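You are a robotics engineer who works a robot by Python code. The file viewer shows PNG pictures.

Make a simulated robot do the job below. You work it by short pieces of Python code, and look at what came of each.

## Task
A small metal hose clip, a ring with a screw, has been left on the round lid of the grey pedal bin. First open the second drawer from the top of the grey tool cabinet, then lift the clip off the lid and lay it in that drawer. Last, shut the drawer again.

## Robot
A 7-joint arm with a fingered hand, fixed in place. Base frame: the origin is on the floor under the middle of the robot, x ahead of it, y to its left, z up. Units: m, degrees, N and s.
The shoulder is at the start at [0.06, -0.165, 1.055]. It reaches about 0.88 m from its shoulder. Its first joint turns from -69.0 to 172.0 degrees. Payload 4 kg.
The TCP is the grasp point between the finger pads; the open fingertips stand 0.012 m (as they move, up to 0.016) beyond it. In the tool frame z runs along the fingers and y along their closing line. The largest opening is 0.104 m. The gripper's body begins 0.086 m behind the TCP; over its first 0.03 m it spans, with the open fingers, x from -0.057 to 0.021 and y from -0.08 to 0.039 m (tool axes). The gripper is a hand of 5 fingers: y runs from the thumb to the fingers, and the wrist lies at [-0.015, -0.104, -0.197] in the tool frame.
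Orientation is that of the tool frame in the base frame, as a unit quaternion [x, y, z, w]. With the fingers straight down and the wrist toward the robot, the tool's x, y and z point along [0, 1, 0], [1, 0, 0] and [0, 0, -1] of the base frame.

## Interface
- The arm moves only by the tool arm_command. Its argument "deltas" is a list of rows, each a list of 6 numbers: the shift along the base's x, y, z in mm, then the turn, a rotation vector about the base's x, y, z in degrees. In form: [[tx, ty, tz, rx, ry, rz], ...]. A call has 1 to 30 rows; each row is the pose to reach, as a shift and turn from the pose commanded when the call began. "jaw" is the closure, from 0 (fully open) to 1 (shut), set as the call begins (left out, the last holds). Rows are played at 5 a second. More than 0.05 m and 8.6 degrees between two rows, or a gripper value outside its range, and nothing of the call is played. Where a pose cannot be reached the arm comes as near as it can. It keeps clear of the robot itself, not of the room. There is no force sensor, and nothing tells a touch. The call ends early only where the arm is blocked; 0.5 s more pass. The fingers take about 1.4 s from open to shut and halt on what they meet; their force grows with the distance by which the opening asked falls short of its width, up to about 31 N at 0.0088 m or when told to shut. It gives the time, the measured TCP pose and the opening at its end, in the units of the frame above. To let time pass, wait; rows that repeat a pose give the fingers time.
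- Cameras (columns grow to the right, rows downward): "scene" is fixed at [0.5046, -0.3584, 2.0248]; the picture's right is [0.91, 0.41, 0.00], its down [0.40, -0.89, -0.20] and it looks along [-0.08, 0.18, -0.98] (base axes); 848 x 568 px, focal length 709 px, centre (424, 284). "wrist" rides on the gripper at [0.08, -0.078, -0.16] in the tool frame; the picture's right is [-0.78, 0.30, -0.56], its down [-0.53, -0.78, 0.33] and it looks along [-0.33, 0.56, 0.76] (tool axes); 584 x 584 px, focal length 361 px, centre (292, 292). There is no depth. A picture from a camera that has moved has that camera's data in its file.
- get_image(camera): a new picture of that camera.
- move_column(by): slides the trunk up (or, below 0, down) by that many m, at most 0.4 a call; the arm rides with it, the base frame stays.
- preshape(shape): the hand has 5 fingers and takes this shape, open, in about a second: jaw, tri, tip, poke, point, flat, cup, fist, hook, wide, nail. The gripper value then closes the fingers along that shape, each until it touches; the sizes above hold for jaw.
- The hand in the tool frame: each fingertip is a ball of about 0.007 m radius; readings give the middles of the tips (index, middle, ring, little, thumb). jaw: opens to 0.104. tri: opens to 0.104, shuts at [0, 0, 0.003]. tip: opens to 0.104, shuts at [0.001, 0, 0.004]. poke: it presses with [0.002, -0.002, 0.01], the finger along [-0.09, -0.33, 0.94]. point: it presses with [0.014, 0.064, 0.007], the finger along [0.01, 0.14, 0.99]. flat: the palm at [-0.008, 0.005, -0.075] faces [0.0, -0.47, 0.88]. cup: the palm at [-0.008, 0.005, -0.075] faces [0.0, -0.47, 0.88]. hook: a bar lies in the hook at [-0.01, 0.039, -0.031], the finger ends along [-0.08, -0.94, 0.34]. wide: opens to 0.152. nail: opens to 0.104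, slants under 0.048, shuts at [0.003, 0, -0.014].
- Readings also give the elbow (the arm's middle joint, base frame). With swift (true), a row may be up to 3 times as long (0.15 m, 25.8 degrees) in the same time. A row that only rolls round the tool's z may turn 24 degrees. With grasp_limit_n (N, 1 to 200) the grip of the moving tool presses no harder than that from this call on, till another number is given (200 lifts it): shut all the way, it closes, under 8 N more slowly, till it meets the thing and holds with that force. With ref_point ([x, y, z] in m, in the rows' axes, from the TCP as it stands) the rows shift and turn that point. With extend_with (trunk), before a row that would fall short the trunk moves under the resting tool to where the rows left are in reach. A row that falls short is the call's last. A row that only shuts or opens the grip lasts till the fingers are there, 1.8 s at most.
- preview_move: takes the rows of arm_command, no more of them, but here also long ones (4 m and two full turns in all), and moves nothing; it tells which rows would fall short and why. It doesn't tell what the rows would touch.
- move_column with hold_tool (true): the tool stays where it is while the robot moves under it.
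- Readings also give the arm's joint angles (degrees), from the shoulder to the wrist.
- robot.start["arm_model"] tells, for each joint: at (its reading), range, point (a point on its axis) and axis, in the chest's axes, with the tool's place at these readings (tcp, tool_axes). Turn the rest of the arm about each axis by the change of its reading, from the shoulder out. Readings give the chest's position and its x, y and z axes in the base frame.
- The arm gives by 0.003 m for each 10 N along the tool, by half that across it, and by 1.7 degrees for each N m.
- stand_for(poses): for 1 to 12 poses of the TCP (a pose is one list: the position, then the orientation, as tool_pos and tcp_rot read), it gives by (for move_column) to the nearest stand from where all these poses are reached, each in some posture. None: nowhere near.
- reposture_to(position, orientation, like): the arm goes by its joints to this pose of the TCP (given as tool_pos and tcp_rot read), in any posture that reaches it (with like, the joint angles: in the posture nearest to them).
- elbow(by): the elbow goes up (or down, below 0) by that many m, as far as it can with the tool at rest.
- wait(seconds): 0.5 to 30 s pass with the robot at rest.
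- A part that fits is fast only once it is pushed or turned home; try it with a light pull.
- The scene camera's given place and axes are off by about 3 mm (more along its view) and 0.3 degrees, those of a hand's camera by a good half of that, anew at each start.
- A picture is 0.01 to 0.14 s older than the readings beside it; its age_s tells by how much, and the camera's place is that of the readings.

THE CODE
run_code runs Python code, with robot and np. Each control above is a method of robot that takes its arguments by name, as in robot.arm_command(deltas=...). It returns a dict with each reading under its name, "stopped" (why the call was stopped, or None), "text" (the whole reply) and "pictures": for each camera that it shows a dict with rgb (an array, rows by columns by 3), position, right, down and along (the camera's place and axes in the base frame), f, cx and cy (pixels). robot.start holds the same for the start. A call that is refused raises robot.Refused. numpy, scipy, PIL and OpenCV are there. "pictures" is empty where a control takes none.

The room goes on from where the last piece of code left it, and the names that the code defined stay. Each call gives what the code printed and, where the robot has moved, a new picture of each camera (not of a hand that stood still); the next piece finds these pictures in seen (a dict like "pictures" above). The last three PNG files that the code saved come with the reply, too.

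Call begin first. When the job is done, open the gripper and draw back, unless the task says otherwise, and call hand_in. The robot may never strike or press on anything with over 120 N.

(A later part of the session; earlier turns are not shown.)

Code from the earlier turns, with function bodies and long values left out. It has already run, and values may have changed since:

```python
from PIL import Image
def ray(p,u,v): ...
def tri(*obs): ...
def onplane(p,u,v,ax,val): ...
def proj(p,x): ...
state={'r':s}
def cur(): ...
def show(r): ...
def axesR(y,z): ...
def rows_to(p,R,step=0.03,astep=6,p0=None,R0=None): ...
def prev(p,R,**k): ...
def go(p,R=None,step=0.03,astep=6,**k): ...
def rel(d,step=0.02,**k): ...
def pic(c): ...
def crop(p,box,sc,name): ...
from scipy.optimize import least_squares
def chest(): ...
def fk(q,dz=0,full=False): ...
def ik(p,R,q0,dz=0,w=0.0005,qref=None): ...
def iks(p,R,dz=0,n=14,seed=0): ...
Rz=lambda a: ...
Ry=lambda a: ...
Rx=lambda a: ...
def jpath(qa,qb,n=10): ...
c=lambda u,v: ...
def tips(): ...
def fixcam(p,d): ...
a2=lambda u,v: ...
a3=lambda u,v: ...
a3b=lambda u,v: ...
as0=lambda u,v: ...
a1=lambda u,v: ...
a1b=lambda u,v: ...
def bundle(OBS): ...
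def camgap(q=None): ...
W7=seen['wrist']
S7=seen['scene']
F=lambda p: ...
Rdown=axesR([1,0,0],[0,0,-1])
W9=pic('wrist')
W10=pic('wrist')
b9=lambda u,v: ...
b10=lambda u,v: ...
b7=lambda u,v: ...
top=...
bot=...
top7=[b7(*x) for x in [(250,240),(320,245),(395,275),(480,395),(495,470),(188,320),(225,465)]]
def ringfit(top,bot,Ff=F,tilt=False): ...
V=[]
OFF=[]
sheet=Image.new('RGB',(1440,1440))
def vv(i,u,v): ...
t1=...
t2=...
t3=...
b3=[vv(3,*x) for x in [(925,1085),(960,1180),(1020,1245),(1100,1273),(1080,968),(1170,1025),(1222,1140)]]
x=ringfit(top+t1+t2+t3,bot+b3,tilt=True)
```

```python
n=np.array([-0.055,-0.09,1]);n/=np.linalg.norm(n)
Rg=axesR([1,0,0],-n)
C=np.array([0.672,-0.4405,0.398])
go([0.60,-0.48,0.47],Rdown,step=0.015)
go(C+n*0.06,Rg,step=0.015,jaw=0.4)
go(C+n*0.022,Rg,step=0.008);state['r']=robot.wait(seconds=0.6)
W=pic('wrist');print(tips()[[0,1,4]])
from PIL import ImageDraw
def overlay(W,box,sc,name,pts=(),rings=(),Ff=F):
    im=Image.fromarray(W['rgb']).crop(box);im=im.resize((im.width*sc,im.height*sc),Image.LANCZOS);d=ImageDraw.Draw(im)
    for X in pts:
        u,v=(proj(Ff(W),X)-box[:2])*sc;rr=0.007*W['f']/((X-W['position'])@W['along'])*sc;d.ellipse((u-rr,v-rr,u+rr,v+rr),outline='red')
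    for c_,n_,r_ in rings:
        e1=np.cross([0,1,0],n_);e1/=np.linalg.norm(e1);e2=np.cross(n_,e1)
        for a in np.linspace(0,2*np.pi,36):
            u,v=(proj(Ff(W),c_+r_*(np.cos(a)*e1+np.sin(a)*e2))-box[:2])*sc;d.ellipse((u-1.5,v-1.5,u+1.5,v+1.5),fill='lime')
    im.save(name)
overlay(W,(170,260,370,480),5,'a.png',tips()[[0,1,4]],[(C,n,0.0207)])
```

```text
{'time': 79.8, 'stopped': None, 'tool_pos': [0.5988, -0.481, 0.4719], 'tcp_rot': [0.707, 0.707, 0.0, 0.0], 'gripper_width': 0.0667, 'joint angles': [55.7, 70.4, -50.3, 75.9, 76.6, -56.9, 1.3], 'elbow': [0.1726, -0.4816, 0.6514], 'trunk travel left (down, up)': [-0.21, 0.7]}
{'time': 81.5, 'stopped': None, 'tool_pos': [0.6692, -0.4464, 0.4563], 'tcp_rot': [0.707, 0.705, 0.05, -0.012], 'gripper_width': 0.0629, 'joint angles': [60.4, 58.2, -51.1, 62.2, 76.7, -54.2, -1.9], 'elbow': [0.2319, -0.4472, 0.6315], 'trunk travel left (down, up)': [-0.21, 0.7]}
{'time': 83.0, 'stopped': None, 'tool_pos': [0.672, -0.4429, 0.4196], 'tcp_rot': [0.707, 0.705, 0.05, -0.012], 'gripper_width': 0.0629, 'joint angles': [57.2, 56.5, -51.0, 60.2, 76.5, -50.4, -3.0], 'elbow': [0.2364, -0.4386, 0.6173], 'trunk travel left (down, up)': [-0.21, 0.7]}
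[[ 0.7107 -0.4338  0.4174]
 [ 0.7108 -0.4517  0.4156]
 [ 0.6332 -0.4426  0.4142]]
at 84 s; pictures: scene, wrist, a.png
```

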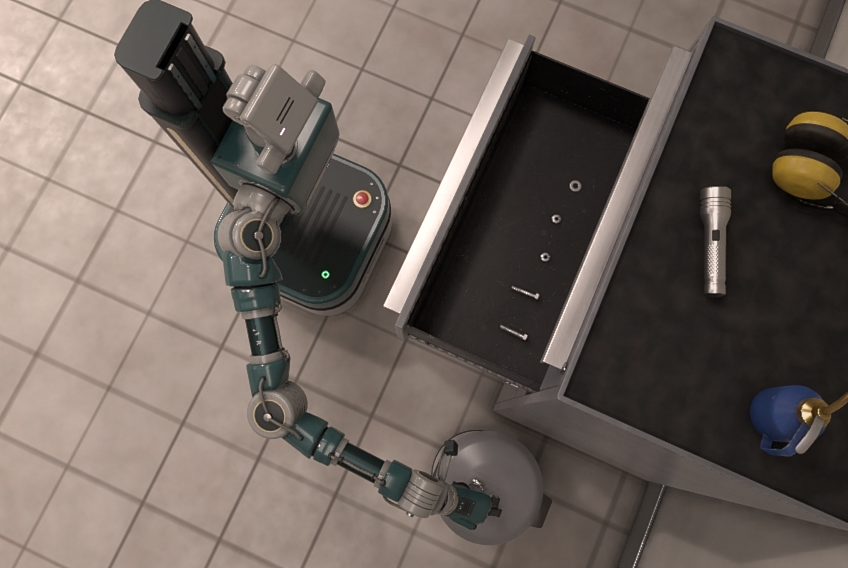

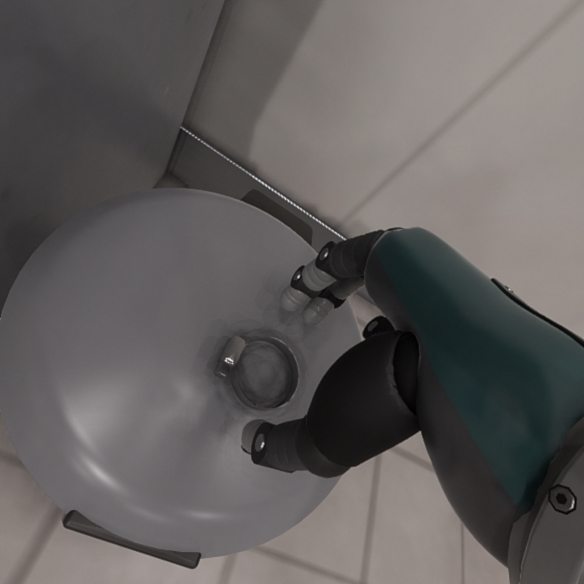

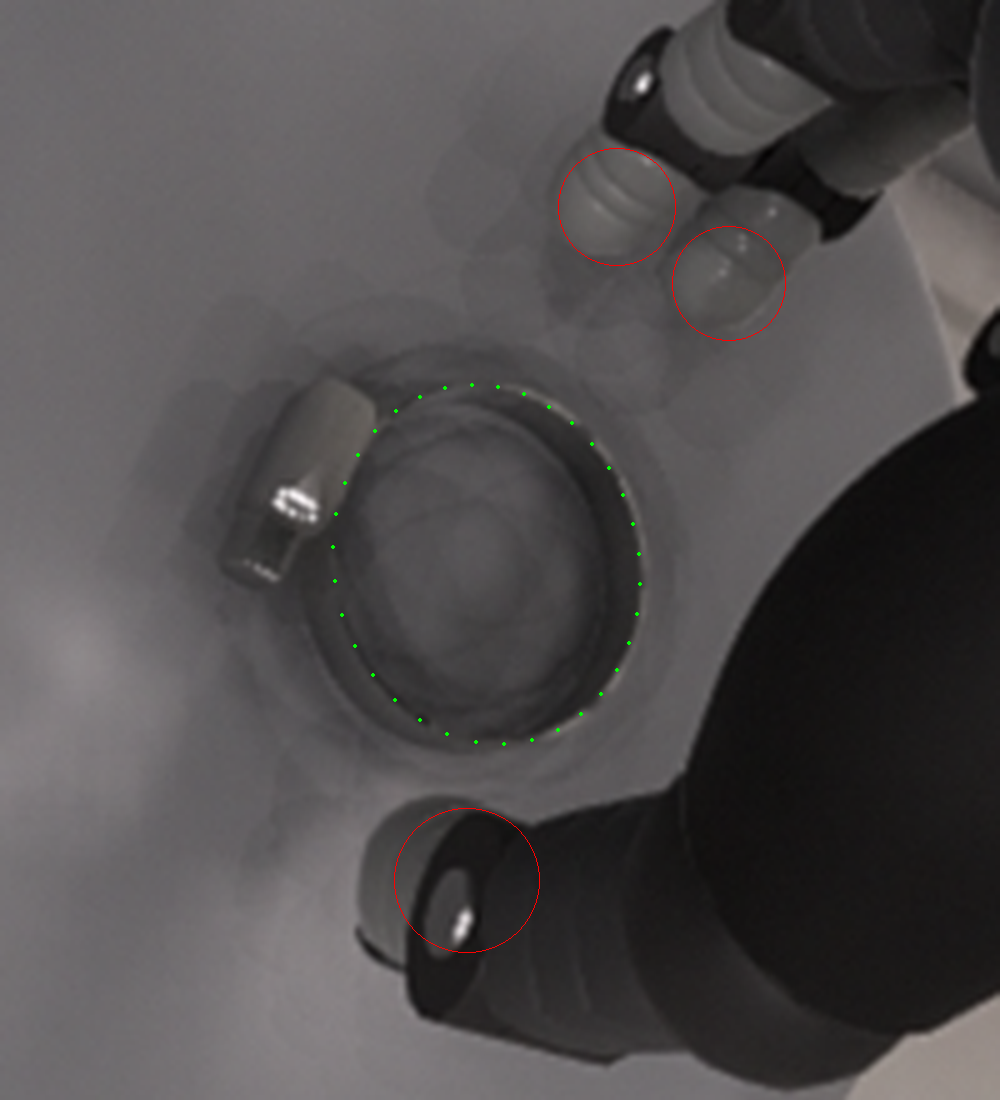

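```python
rel(list(-n*0.013),step=0.004)
for i in range(4):
    r=robot.arm_command(deltas=[list(map(float,np.r_[-n*1.5,0,0,0]))]*2);state['r']=r
    print(r['tool_pos'],r['tcp_rot'],r['gripper_width'],[r['fingertips'][i] for i in (0,1,4)])
W=pic('wrist');overlay(W,(190,260,390,480),5,'a.png',tips()[[0,1,4]],[(C,n,0.0207)])
```

```text
{'time': 84.8, 'stopped': None, 'tool_pos': [0.672, -0.4412, 0.4063], 'tcp_rot': [0.708, 0.705, 0.049, -0.013], 'gripper_width': 0.0629, 'joint angles': [56.1, 55.7, -51.0, 59.2, 76.5, -49.0, -3.6], 'elbow': [0.2379, -0.4375, 0.614], 'trunk travel left (down, up)': [-0.21, 0.7]}
[0.6734, -0.4404, 0.4055] [0.708, 0.705, 0.049, -0.013] 0.0629 [[0.009, 0.0384, 0.0045], [-0.009, 0.0385, 0.0047], [-0.0002, -0.0391, 0.0029]]
[0.6725, -0.4394, 0.4035] [0.708, 0.705, 0.049, -0.013] 0.0629 [[0.009, 0.0384, 0.0045], [-0.009, 0.0385, 0.0047], [-0.0002, -0.0391, 0.0029]]
[0.6717, -0.4403, 0.4029] [0.707, 0.705, 0.051, -0.013] 0.0629 [[0.009, 0.0384, 0.0045], [-0.009, 0.0385, 0.0047], [-0.0002, -0.0391, 0.0029]]
[0.6708, -0.4394, 0.4005] [0.707, 0.705, 0.051, -0.013] 0.0629 [[0.009, 0.0384, 0.0045], [-0.009, 0.0385, 0.0047], [-0.0002, -0.0391, 0.0029]]
at 87 s; pictures: scene, wrist, a.png
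```

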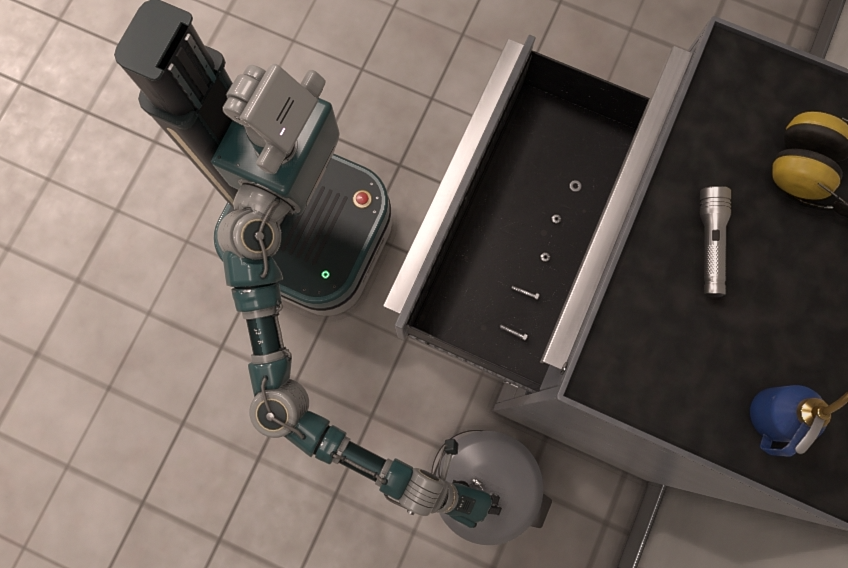

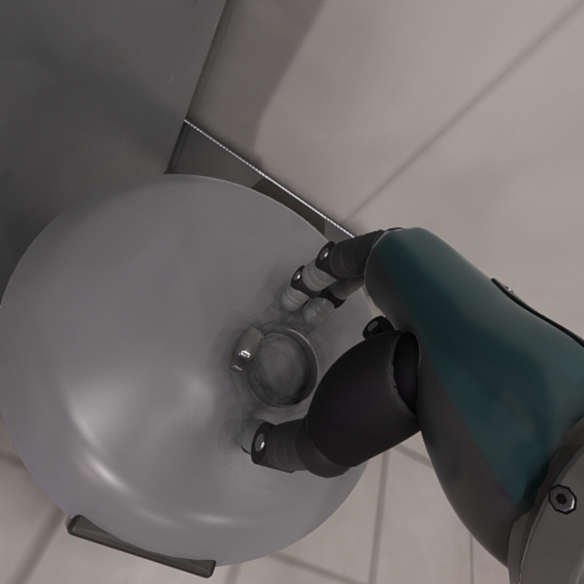

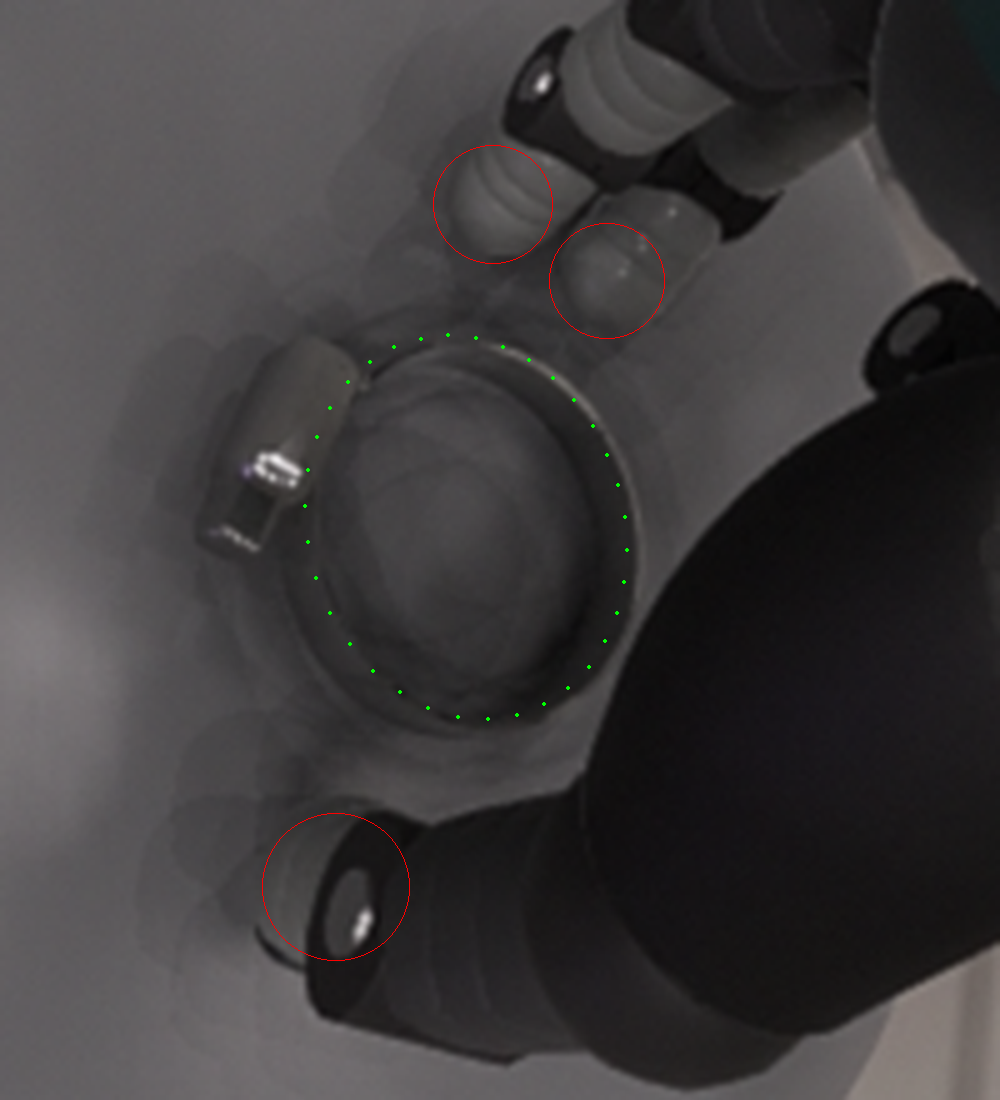

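```python
f0=np.array(state['r']['fingertips'])
for i in range(4):
    r=robot.arm_command(deltas=[list(map(float,np.r_[-n*1.0,0,0,0]))]*2);state['r']=r
    print(r['tool_pos'],r['tcp_rot'],r['gripper_width'],[r['fingertips'][i] for i in (0,1,4)])
    if np.abs(np.array(r['fingertips'])-f0).max()>0.0003: break
W=pic('wrist');overlay(W,(190,260,390,480),5,'a.png',tips()[[0,1,4]],[(C,n,0.0207)])
```

```text
[0.6721, -0.44, 0.3998] [0.707, 0.705, 0.051, -0.013] 0.0629 [[0.009, 0.0384, 0.0045], [-0.009, 0.0385, 0.0047], [-0.0002, -0.0391, 0.0029]]
[0.6728, -0.4409, 0.3998] [0.708, 0.704, 0.051, -0.011] 0.0629 [[0.009, 0.0384, 0.0045], [-0.009, 0.0385, 0.0047], [-0.0002, -0.0391, 0.0029]]
[0.6716, -0.4401, 0.3994] [0.707, 0.705, 0.051, -0.012] 0.0628 [[0.009, 0.0384, 0.0045], [-0.009, 0.0385, 0.0047], [-0.0002, -0.0391, 0.0029]]
[0.672, -0.4401, 0.3994] [0.707, 0.705, 0.051, -0.012] 0.0629 [[0.009, 0.0384, 0.0045], [-0.0088, 0.038, 0.0033], [-0.0002, -0.0391, 0.0029]]
at 89 s; pictures: scene, wrist, a.png
```

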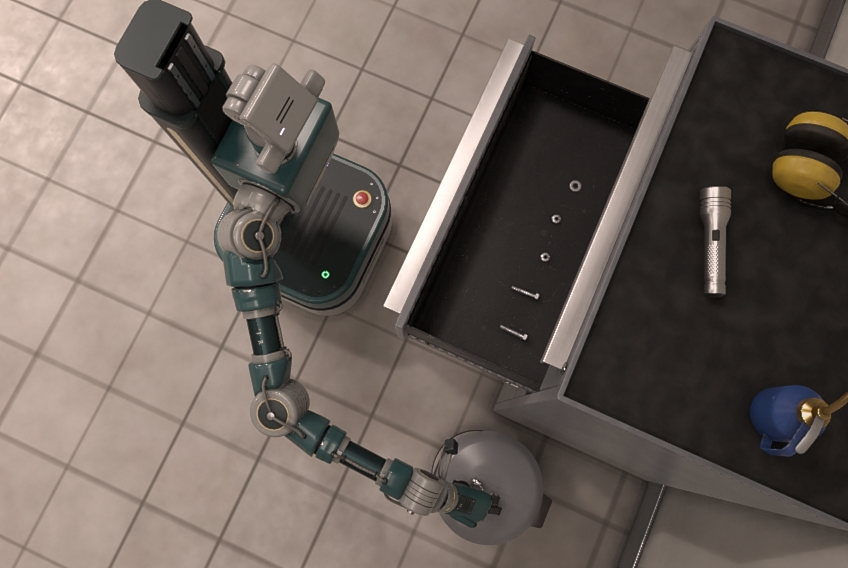

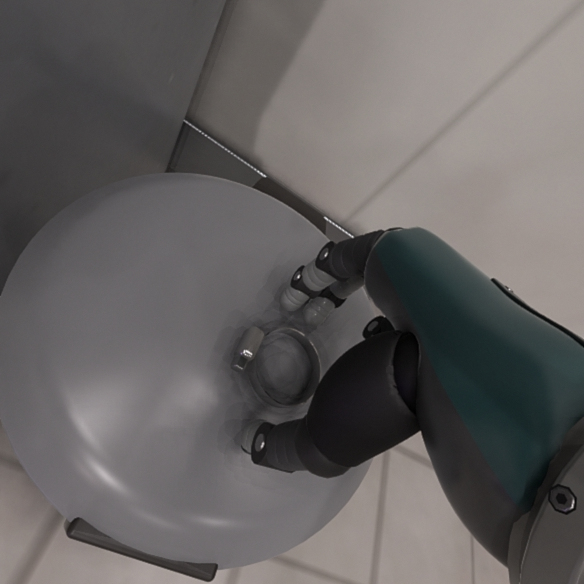

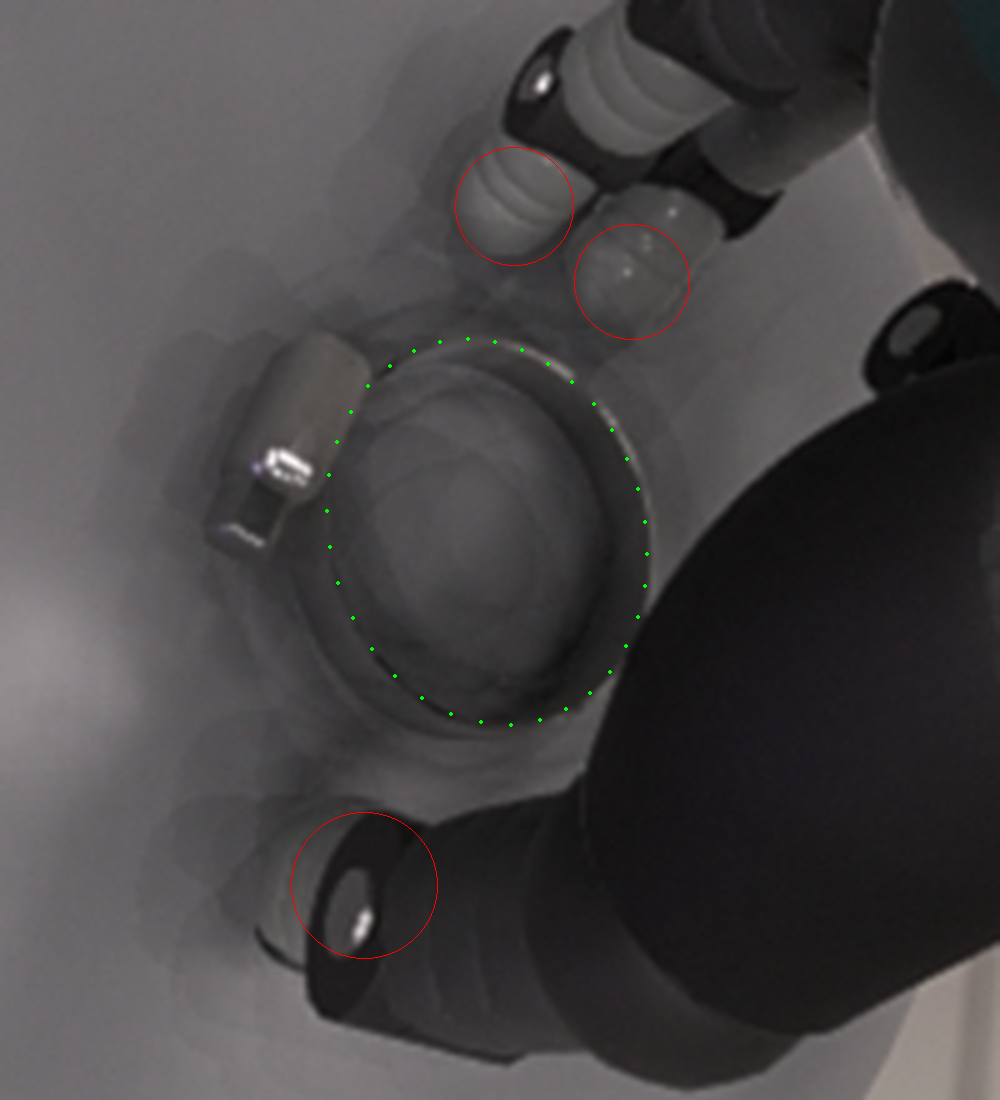

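```python
r=robot.arm_command(deltas=[list(map(float,np.r_[n*3.3,0,0,0]))]*2);show(r)
r=robot.arm_command(deltas=[[0]*6]*3,jaw=1.0,grasp_limit_n=7);show(r);print(r['fingertips'])
r=robot.wait(seconds=0.8);show(r);print(r['fingertips'])
W=pic('wrist');overlay(W,(190,260,390,480),5,'a.png',tips()[[0,1,4]],[(C,n,0.0207)])
```

```text
{'time': 89.7, 'stopped': None, 'tool_pos': [0.671, -0.4414, 0.3999], 'tcp_rot': [0.707, 0.705, 0.051, -0.013], 'gripper_width': 0.0635, 'joint angles': [55.4, 55.4, -50.8, 58.9, 76.4, -48.3, -3.8], 'elbow': [0.2343, -0.4356, 0.6089], 'trunk travel left (down, up)': [-0.21, 0.7]}
{'time': 91.6, 'stopped': None, 'tool_pos': [0.6712, -0.4414, 0.4003], 'tcp_rot': [0.707, 0.705, 0.051, -0.013], 'gripper_width': 0.034, 'joint angles': [55.5, 55.4, -50.8, 58.9, 76.4, -48.3, -3.8], 'elbow': [0.237, -0.4365, 0.6103], 'trunk travel left (down, up)': [-0.21, 0.7]}
[[0.0083, 0.019, 0.0041], [-0.0099, 0.0232, 0.0041], [-0.0235, -0.0073, -0.0606], [-0.0354, -0.0078, -0.0664], [-0.0009, -0.0288, 0.0027]]
{'time': 92.4, 'stopped': None, 'tool_pos': [0.6712, -0.4414, 0.4004], 'tcp_rot': [0.707, 0.705, 0.051, -0.013], 'gripper_width': 0.032, 'joint angles': [55.5, 55.4, -50.8, 58.9, 76.4, -48.3, -3.8], 'elbow': [0.237, -0.4365, 0.6103], 'trunk travel left (down, up)': [-0.21, 0.7]}
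[[0.0083, 0.019, 0.0041], [-0.009, 0.0219, 0.0041], [-0.0252, -0.0059, -0.064], [-0.0362, -0.0072, -0.0707], [-0.0009, -0.0288, 0.0027]]
at 92 s; pictures: scene, wrist, a.png
```

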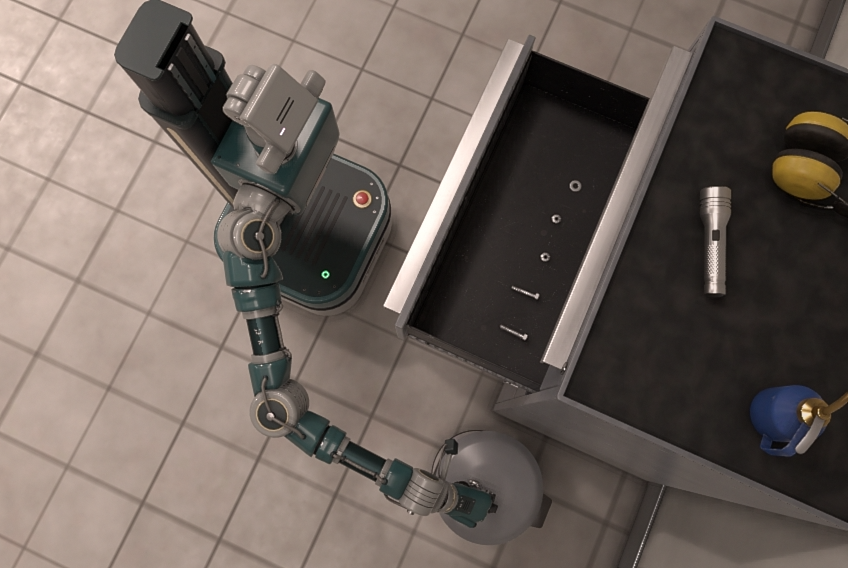

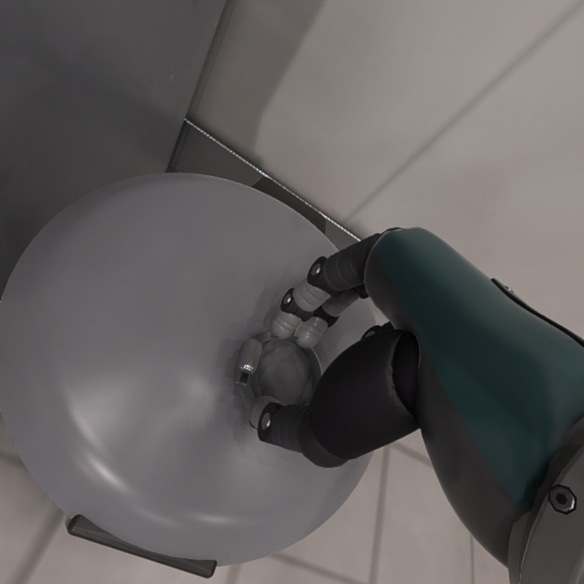

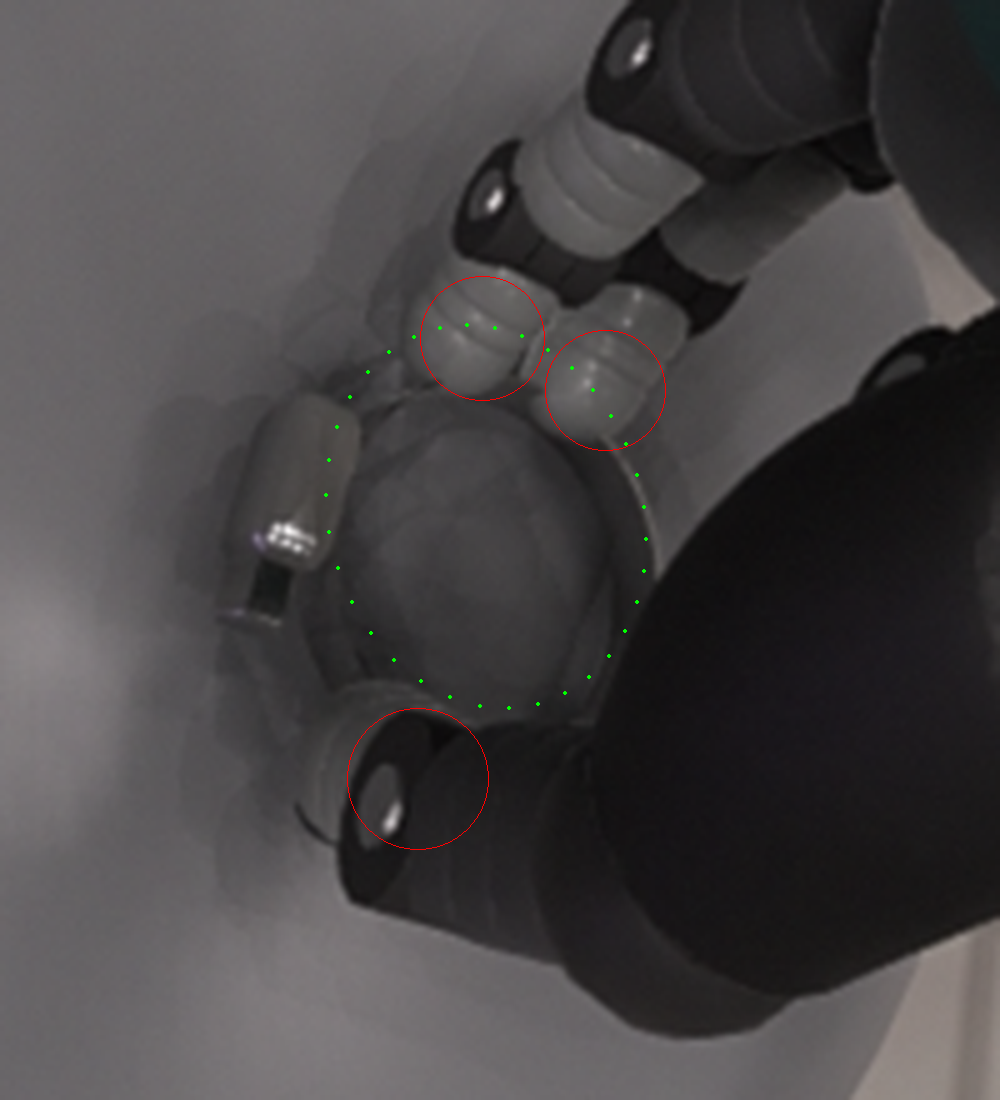

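```python
def enh(W,box,sc,name,lo=30,hi=140):
    a=np.clip((W['rgb'].astype(float)-lo)/(hi-lo),0,1)*255
    im=Image.fromarray(a.astype(np.uint8)).crop(box);im.resize((im.width*sc,im.height*sc),Image.LANCZOS).save(name)
enh(W,(215,300,345,440),7,'a.png')
rel(list(n*0.008),step=0.002);r=robot.wait(seconds=0.6);show(r);print(r['fingertips'])
W=pic('wrist');enh(W,(215,300,345,440),7,'b.png')
```

```text
{'time': 93.6, 'stopped': None, 'tool_pos': [0.6715, -0.4406, 0.4081], 'tcp_rot': [0.708, 0.705, 0.051, -0.012], 'gripper_width': 0.0328, 'joint angles': [56.0, 55.8, -50.7, 59.5, 76.2, -49.2, -3.4], 'elbow': [0.2369, -0.4349, 0.6104], 'trunk travel left (down, up)': [-0.21, 0.7]}
{'time': 94.2, 'stopped': None, 'tool_pos': [0.6713, -0.4406, 0.4078], 'tcp_rot': [0.707, 0.705, 0.05, -0.012], 'gripper_width': 0.0328, 'joint angles': [56.0, 55.8, -50.7, 59.5, 76.2, -49.2, -3.4], 'elbow': [0.2369, -0.4349, 0.6104], 'trunk travel left (down, up)': [-0.21, 0.7]}
[[0.0083, 0.019, 0.0041], [-0.009, 0.0219, 0.0041], [-0.0245, -0.0036, -0.0653], [-0.0369, -0.0051, -0.0701], [-0.0009, -0.0288, 0.0027]]
at 94 s; pictures: scene, wrist, a.png, b.png
```

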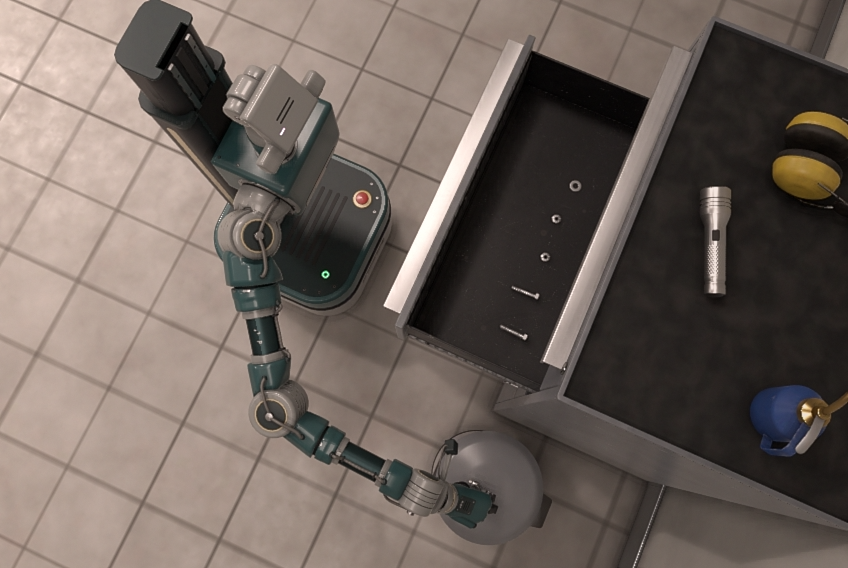

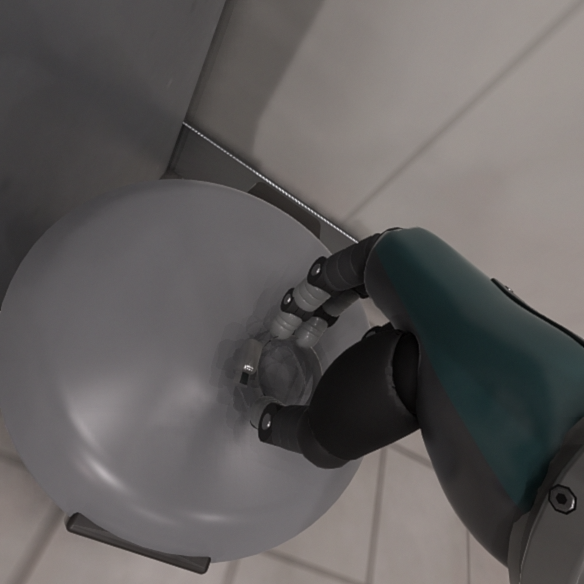

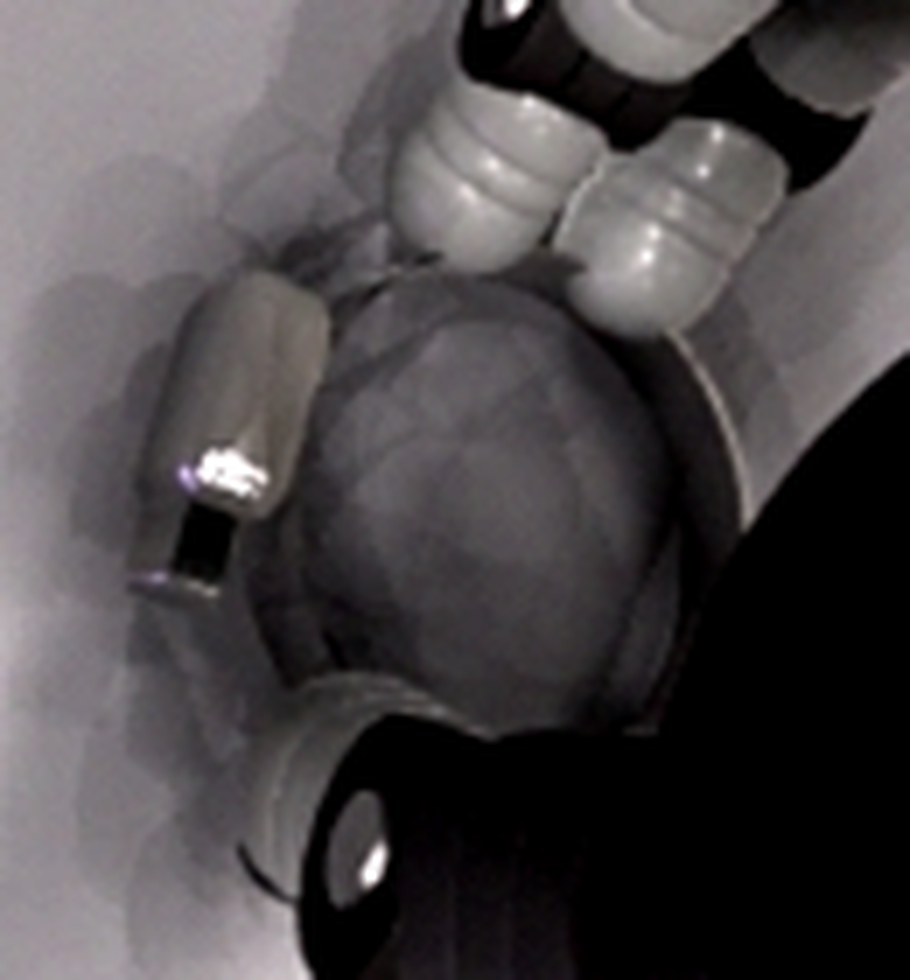

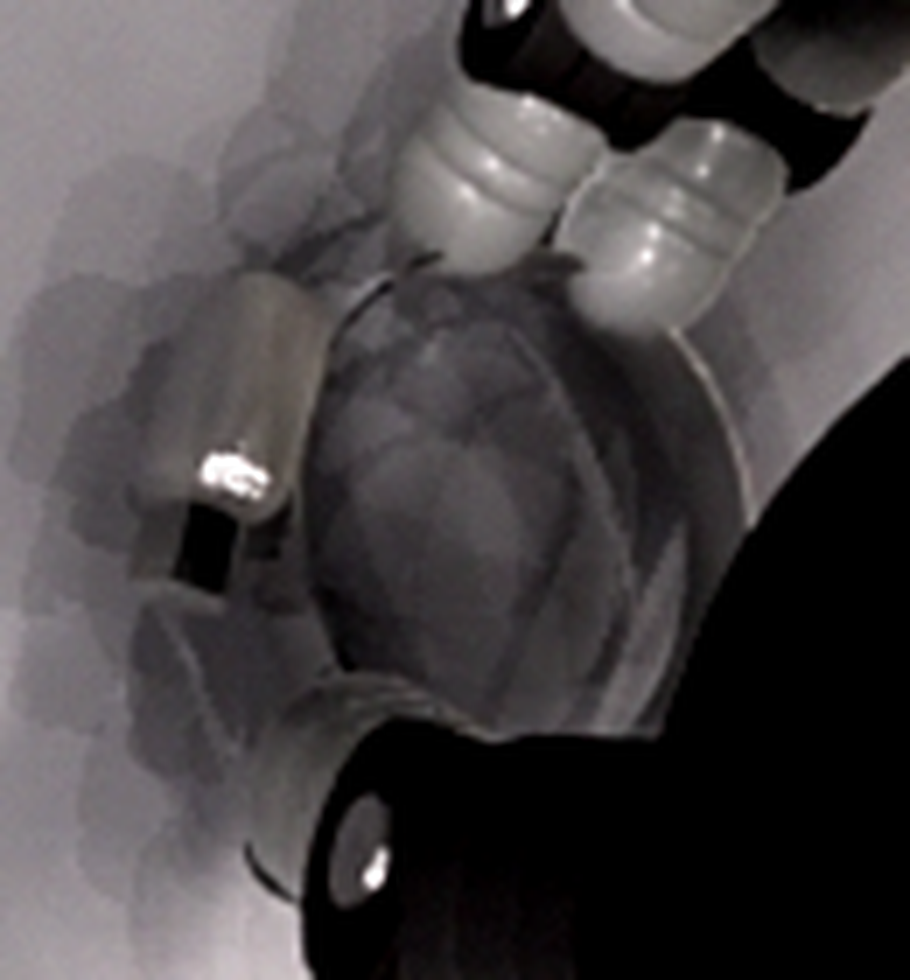

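```python
rel(list(n*0.012),step=0.003);r=robot.wait(seconds=6);show(r);print(r['fingertips'])
Wb=pic('wrist');enh(Wb,(215,300,345,440),7,'b.png')
```

```text
{'time': 95.4, 'stopped': None, 'tool_pos': [0.6703, -0.4431, 0.4194], 'tcp_rot': [0.707, 0.705, 0.05, -0.012], 'gripper_width': 0.0332, 'joint angles': [56.9, 56.3, -50.3, 60.2, 76.1, -50.6, -3.1], 'elbow': [0.2369, -0.4394, 0.6174], 'trunk travel left (down, up)': [-0.21, 0.7]}
{'time': 101.4, 'stopped': None, 'tool_pos': [0.6703, -0.4432, 0.4194], 'tcp_rot': [0.707, 0.705, 0.05, -0.012], 'gripper_width': 0.0297, 'joint angles': [56.9, 56.3, -50.3, 60.1, 76.2, -50.6, -3.2], 'elbow': [0.2369, -0.4394, 0.6174], 'trunk travel left (down, up)': [-0.21, 0.7]}
[[0.0089, 0.0191, 0.0042], [-0.0094, 0.0233, 0.0039], [-0.0245, -0.0036, -0.0653], [-0.0369, -0.0051, -0.0701], [0.0005, -0.0268, 0.0031]]
at 101 s; pictures: scene, wrist, b.png
```

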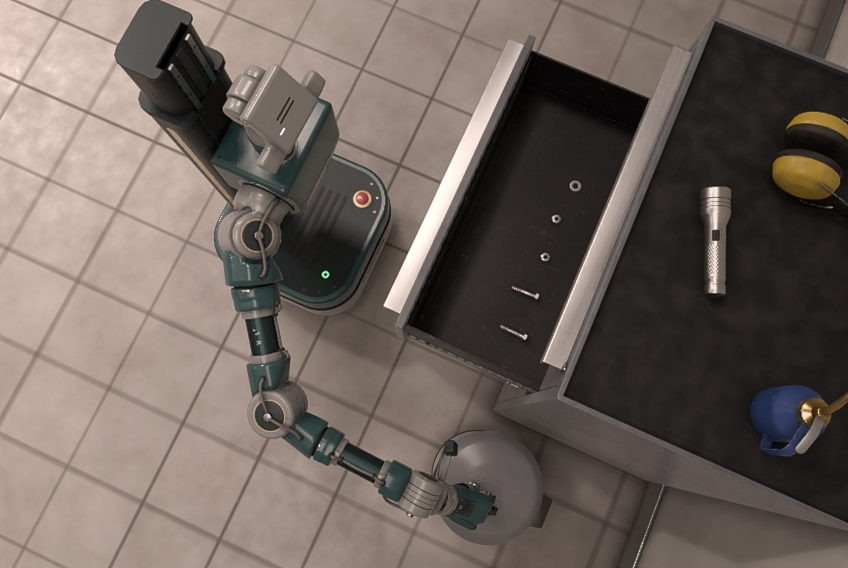

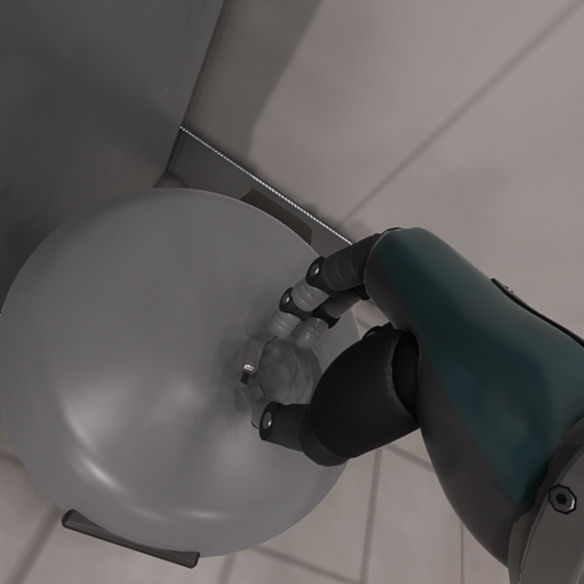

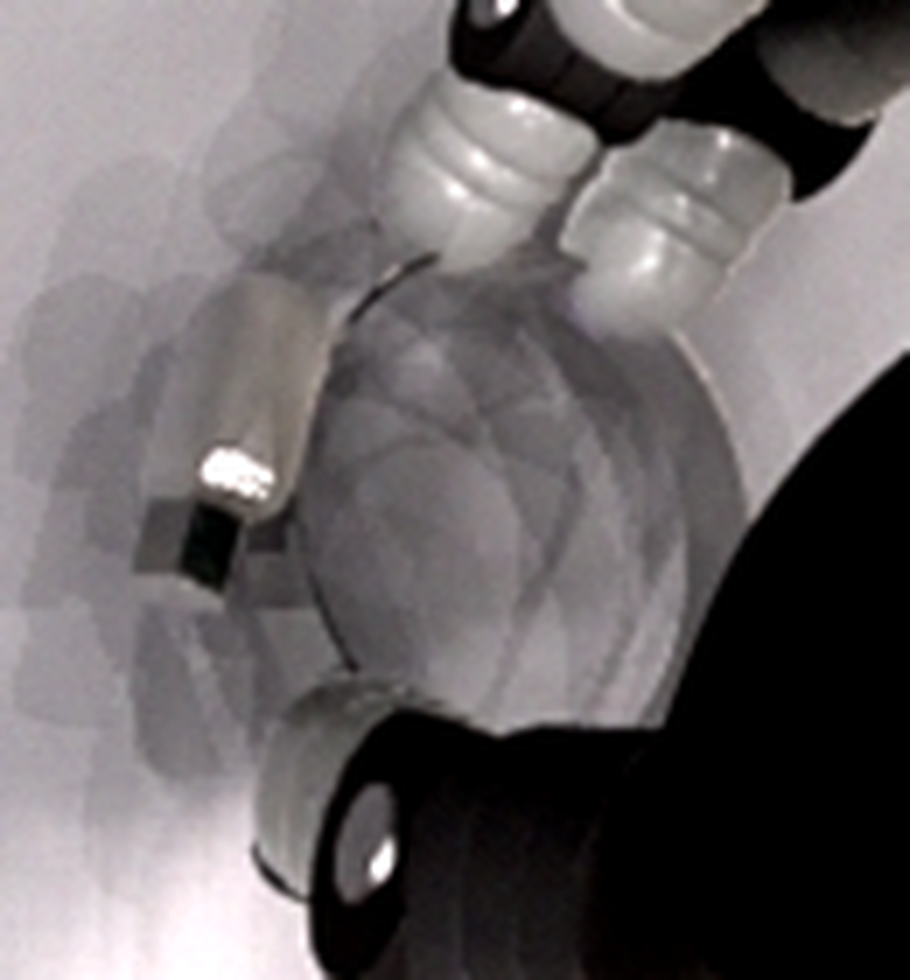

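```python
rel(list(-n*0.016),step=0.004)
for i in range(6):
    r=robot.wait(seconds=3);state['r']=r;print(r['time'],r['gripper_width'],[r['fingertips'][i] for i in (0,1,4)])
Wb=pic('wrist');enh(Wb,(215,300,345,440),7,'b.png')
```

```text
{'time': 102.6, 'stopped': None, 'tool_pos': [0.6731, -0.4411, 0.4026], 'tcp_rot': [0.707, 0.705, 0.05, -0.012], 'gripper_width': 0.0313, 'joint angles': [55.7, 55.3, -50.3, 58.9, 76.1, -49.0, -3.9], 'elbow': [0.2385, -0.4362, 0.61], 'trunk travel left (down, up)': [-0.21, 0.7]}
105.6 0.0313 [[0.0089, 0.0191, 0.0042], [-0.0094, 0.0233, 0.0039], [0.0005, -0.0268, 0.0031]]
108.6 0.032 [[0.0089, 0.0191, 0.0042], [-0.0081, 0.0221, 0.0041], [0.0009, -0.027, 0.0033]]
111.6 0.032 [[0.0089, 0.0191, 0.0042], [-0.0081, 0.0221, 0.0041], [0.0009, -0.027, 0.0033]]
114.6 0.0322 [[0.0089, 0.0191, 0.0042], [-0.0092, 0.0222, 0.0041], [-0.0004, -0.0267, 0.0028]]
117.6 0.0326 [[0.0089, 0.0191, 0.0042], [-0.0092, 0.0222, 0.0041], [-0.0004, -0.0267, 0.0028]]
120.6 0.0331 [[0.0089, 0.0191, 0.0042], [-0.0092, 0.0222, 0.0041], [-0.0004, -0.0267, 0.0028]]
at 121 s; pictures: scene, wrist, b.png
```

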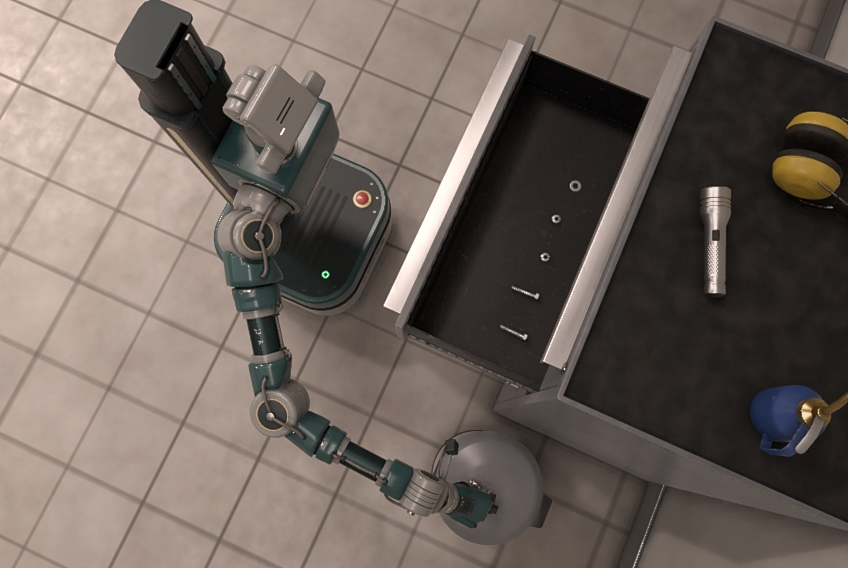

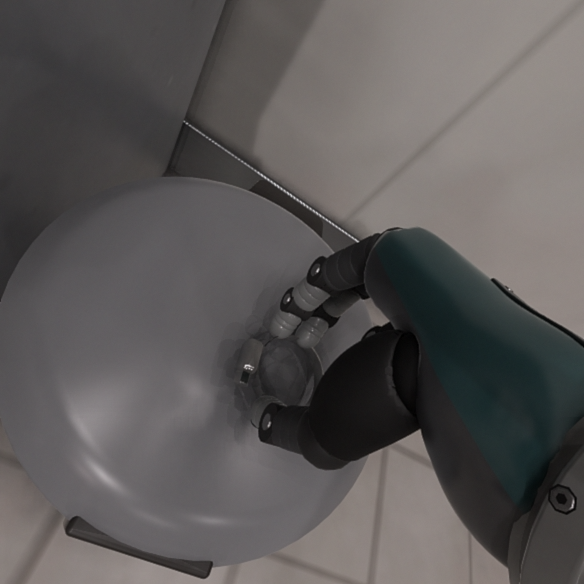

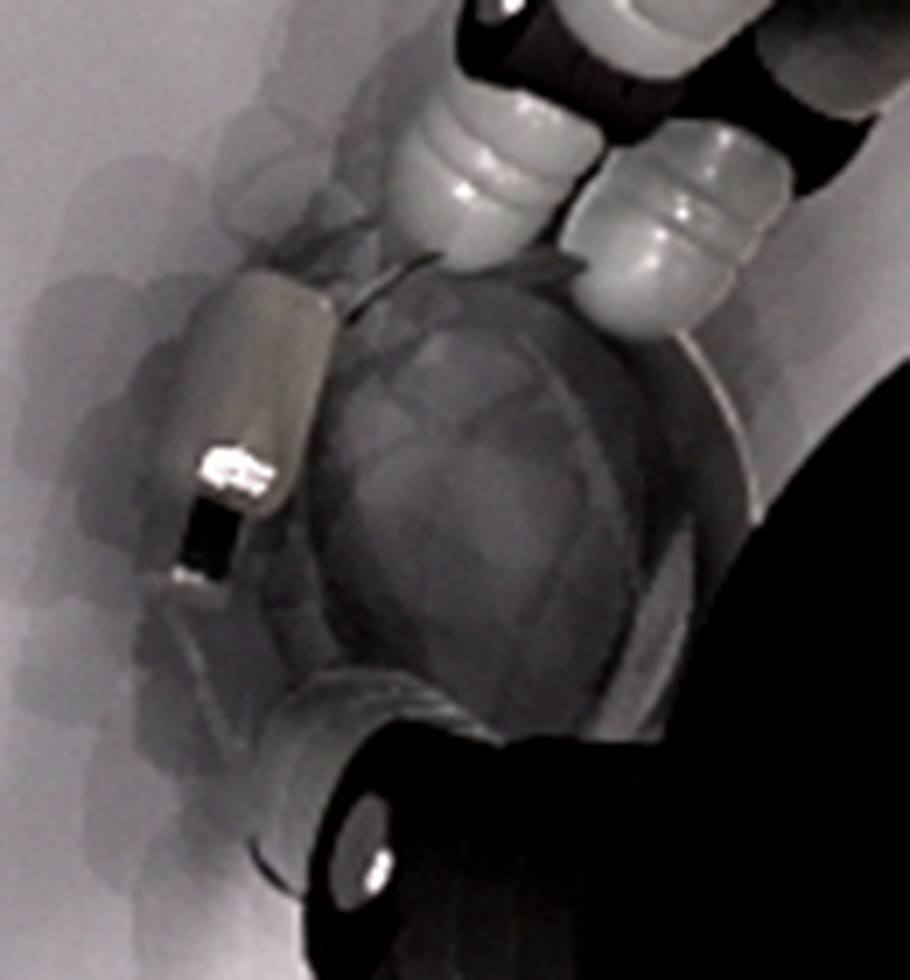

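```python
rel([0,0,0.03],step=0.006)
go([0.63,-0.45,0.47],Rdown,step=0.01,astep=1.5);print(state['r']['fingertips'])
for uv in [(575,186),(556,218),(545,257),(512,288),(538,297),(501,326),(526,338)]: print(uv,onplane(F(S7),*uv,2,0.605))
print('front top',[onplane(F(S7),*uv,2,0.757) for uv in [(529,36),(535,39),(397,329),(404,332)]])
for dz in (0.3,0.4,0.48):
    print(dz);o=iks([0.55,0.26,0.615],Rz(10)*Ry(6)*Rdown,dz,n=10)
```

```text
{'time': 122.1, 'stopped': None, 'tool_pos': [0.6712, -0.441, 0.435], 'tcp_rot': [0.708, 0.705, 0.05, -0.012], 'gripper_width': 0.0331, 'joint angles': [59.1, 57.1, -52.0, 61.2, 76.6, -51.7, -2.0], 'elbow': [0.2387, -0.4415, 0.6264], 'trunk travel left (down, up)': [-0.21, 0.7]}
{'time': 123.8, 'stopped': None, 'tool_pos': [0.6313, -0.4492, 0.4698], 'tcp_rot': [0.707, 0.707, 0.002, -0.004], 'gripper_width': 0.0331, 'joint angles': [59.9, 64.3, -52.5, 72.9, 72.5, -58.6, 4.4], 'elbow': [0.2086, -0.4634, 0.6449], 'trunk travel left (down, up)': [-0.21, 0.7]}
[[0.0089, 0.0191, 0.0042], [-0.0092, 0.0222, 0.0041], [-0.0245, -0.0036, -0.0653], [-0.0369, -0.0051, -0.0701], [-0.0004, -0.0267, 0.0028]]
(575, 186) [0.5972 0.2253 0.605 ]
(556, 218) [0.5872 0.1441 0.605 ]
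(545, 257) [0.5981 0.0573 0.605 ]
(512, 288) [ 0.5614 -0.0306  0.605 ]
(538, 297) [ 0.6169 -0.026   0.605 ]
(501, 326) [ 0.5715 -0.1118  0.605 ]
(526, 338) [ 0.627  -0.1135  0.605 ]
front top [array([0.3899, 0.4125, 0.757 ]), array([0.4031, 0.4114, 0.757 ]), array([ 0.3958, -0.2203,  0.757 ]), array([ 0.4096, -0.2201,  0.757 ])]
0.3
9 [  68.  -14.  -95.   55. -138.   66. -108.] elbow [ 0.36 -0.06  0.89] wrist [0.47 0.23 0.82]
8 [  69.  -15.  -97.   55. -136.   66. -107.] elbow [ 0.36 -0.06  0.9 ] wrist [0.47 0.23 0.82]
8 [ 57. -15. -77.  55.  25. -73.  62.] elbow [ 0.33 -0.06  0.84] wrist [0.47 0.23 0.82]
8 [ 56. -15. -76.  55.  23. -73.  61.] elbow [ 0.33 -0.06  0.84] wrist [0.47 0.23 0.82]
8 [  74.  -15. -105.   55.   51.  -62.   76.] elbow [ 0.37 -0.06  0.92] wrist [0.47 0.23 0.82]
7 [  74.  -16. -106.   55. -128.   62. -103.] elbow [ 0.37 -0.06  0.92] wrist [0.47 0.23 0.82]
1 [ 43. -22. -51.  55.  -1. -76.  45.] elbow [ 0.28 -0.02  0.8 ] wrist [0.47 0.23 0.82]
0.4
2 [  57.  -21.  -96.   35. -145.   53. -112.] elbow [ 0.32 -0.02  0.94] wrist [0.47 0.23 0.82]
1 [  57.  -22.  -98.   35. -143.   53. -112.] elbow [ 0.32 -0.02  0.95] wrist [0.47 0.23 0.82]
1 [  59.  -22. -103.   35. -139.   52. -110.] elbow [ 0.32 -0.02  0.95] wrist [0.47 0.23 0.82]
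1 [ 50. -22. -78.  35.  19. -56.  60.] elbow [ 0.3  -0.02  0.92] wrist [0.47 0.23 0.82]
1 [ 49. -22. -76.  35.  17. -56.  59.] elbow [ 0.3  -0.02  0.92] wrist [0.47 0.23 0.82]
1 [ 49. -22. -76.  35.  17. -56.  59.] elbow [ 0.3  -0.02  0.92] wrist [0.47 0.23 0.82]
1 [  60.  -22. -104.   35.   43.  -51.   70.] elbow [ 0.32 -0.02  0.95] wrist [0.47 0.23 0.82]
0.48
at 124 s; pictures: scene, wrist
```

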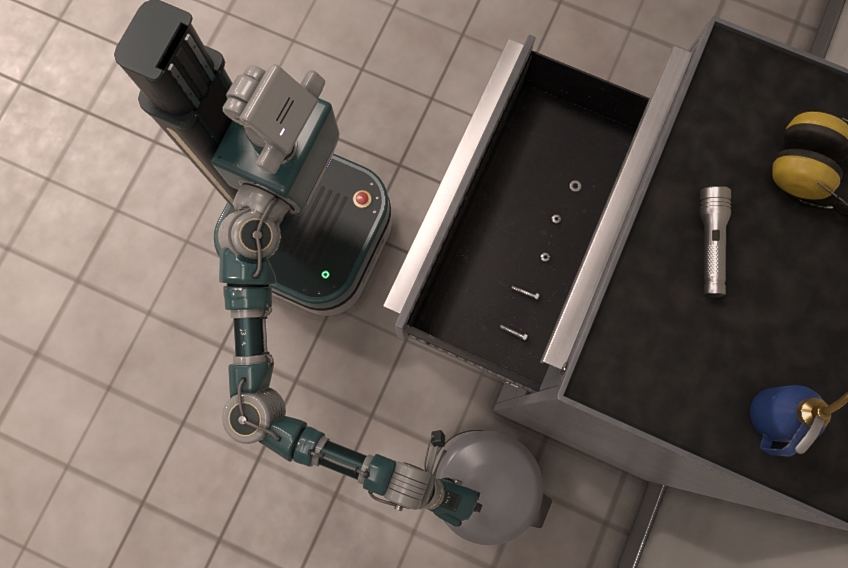

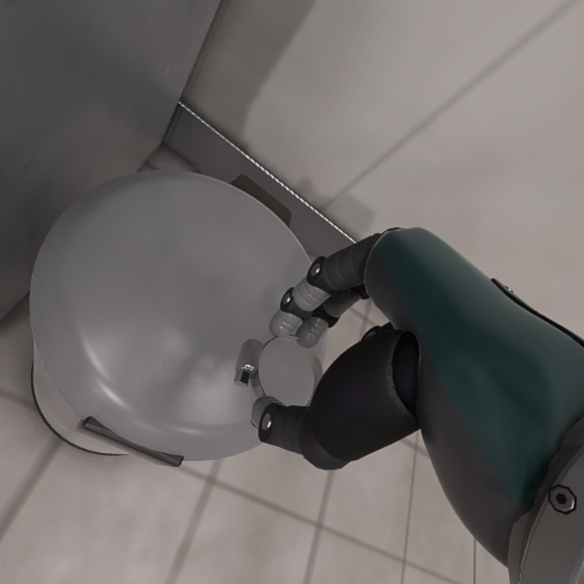

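```python
r=robot.move_column(by=0.4);show(r);print(r['fingertips'])
o=iks([0.54,0.10,0.615],Ry(6)*Rdown,0,n=10)
prev([0.52,-0.30,0.88],Rdown,step=0.015)
```

```text
{'time': 129.4, 'stopped': None, 'tool_pos': [0.6318, -0.4497, 0.8684], 'tcp_rot': [0.707, 0.707, 0.002, -0.004], 'gripper_width': 0.0331, 'joint angles': [61.5, 64.9, -54.9, 73.3, 73.3, -58.1, 5.0], 'elbow': [0.2083, -0.4655, 1.0457], 'trunk travel left (down, up)': [-0.61, 0.3]}
[[0.0089, 0.0191, 0.0042], [-0.0092, 0.0222, 0.0041], [-0.0245, -0.0036, -0.0653], [-0.0369, -0.0051, -0.0701], [-0.0004, -0.0267, 0.0028]]
31 [ 58.   8. -96.  73.  28. -66.  84.] elbow [ 0.34 -0.2   0.93] wrist [0.46 0.09 0.82]
29 [  68.    6. -112.   73.   38.  -59.   94.] elbow [ 0.37 -0.18  0.98] wrist [0.46 0.09 0.82]
26 [ 35.   3. -61.  73.   6. -73.  59.] elbow [ 0.26 -0.17  0.84] wrist [0.46 0.09 0.82]
24 [  70.    5. -115.   73. -140.   58.  -84.] elbow [ 0.38 -0.18  0.99] wrist [0.46 0.08 0.82]
16 [  62.    7. -103.   73. -148.   63.  -92.] elbow [ 0.36 -0.19  0.95] wrist [0.46 0.08 0.82]
11 [  56.    8.  -94.   73. -153.   66.  -98.] elbow [ 0.34 -0.2   0.92] wrist [0.46 0.08 0.82]
6 [ 17. -17. -23.  73. -23. -68.  28.] elbow [ 0.17 -0.06  0.81] wrist [0.46 0.09 0.82]
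every row is in reach
fingertips at the last pose, as now bent (base frame): [[0.538, -0.291, 0.877], [0.541, -0.309, 0.877], [0.515, -0.324, 0.947], [0.514, -0.336, 0.951], [0.492, -0.3, 0.878]]
at 129 s; pictures: scene, wrist
```

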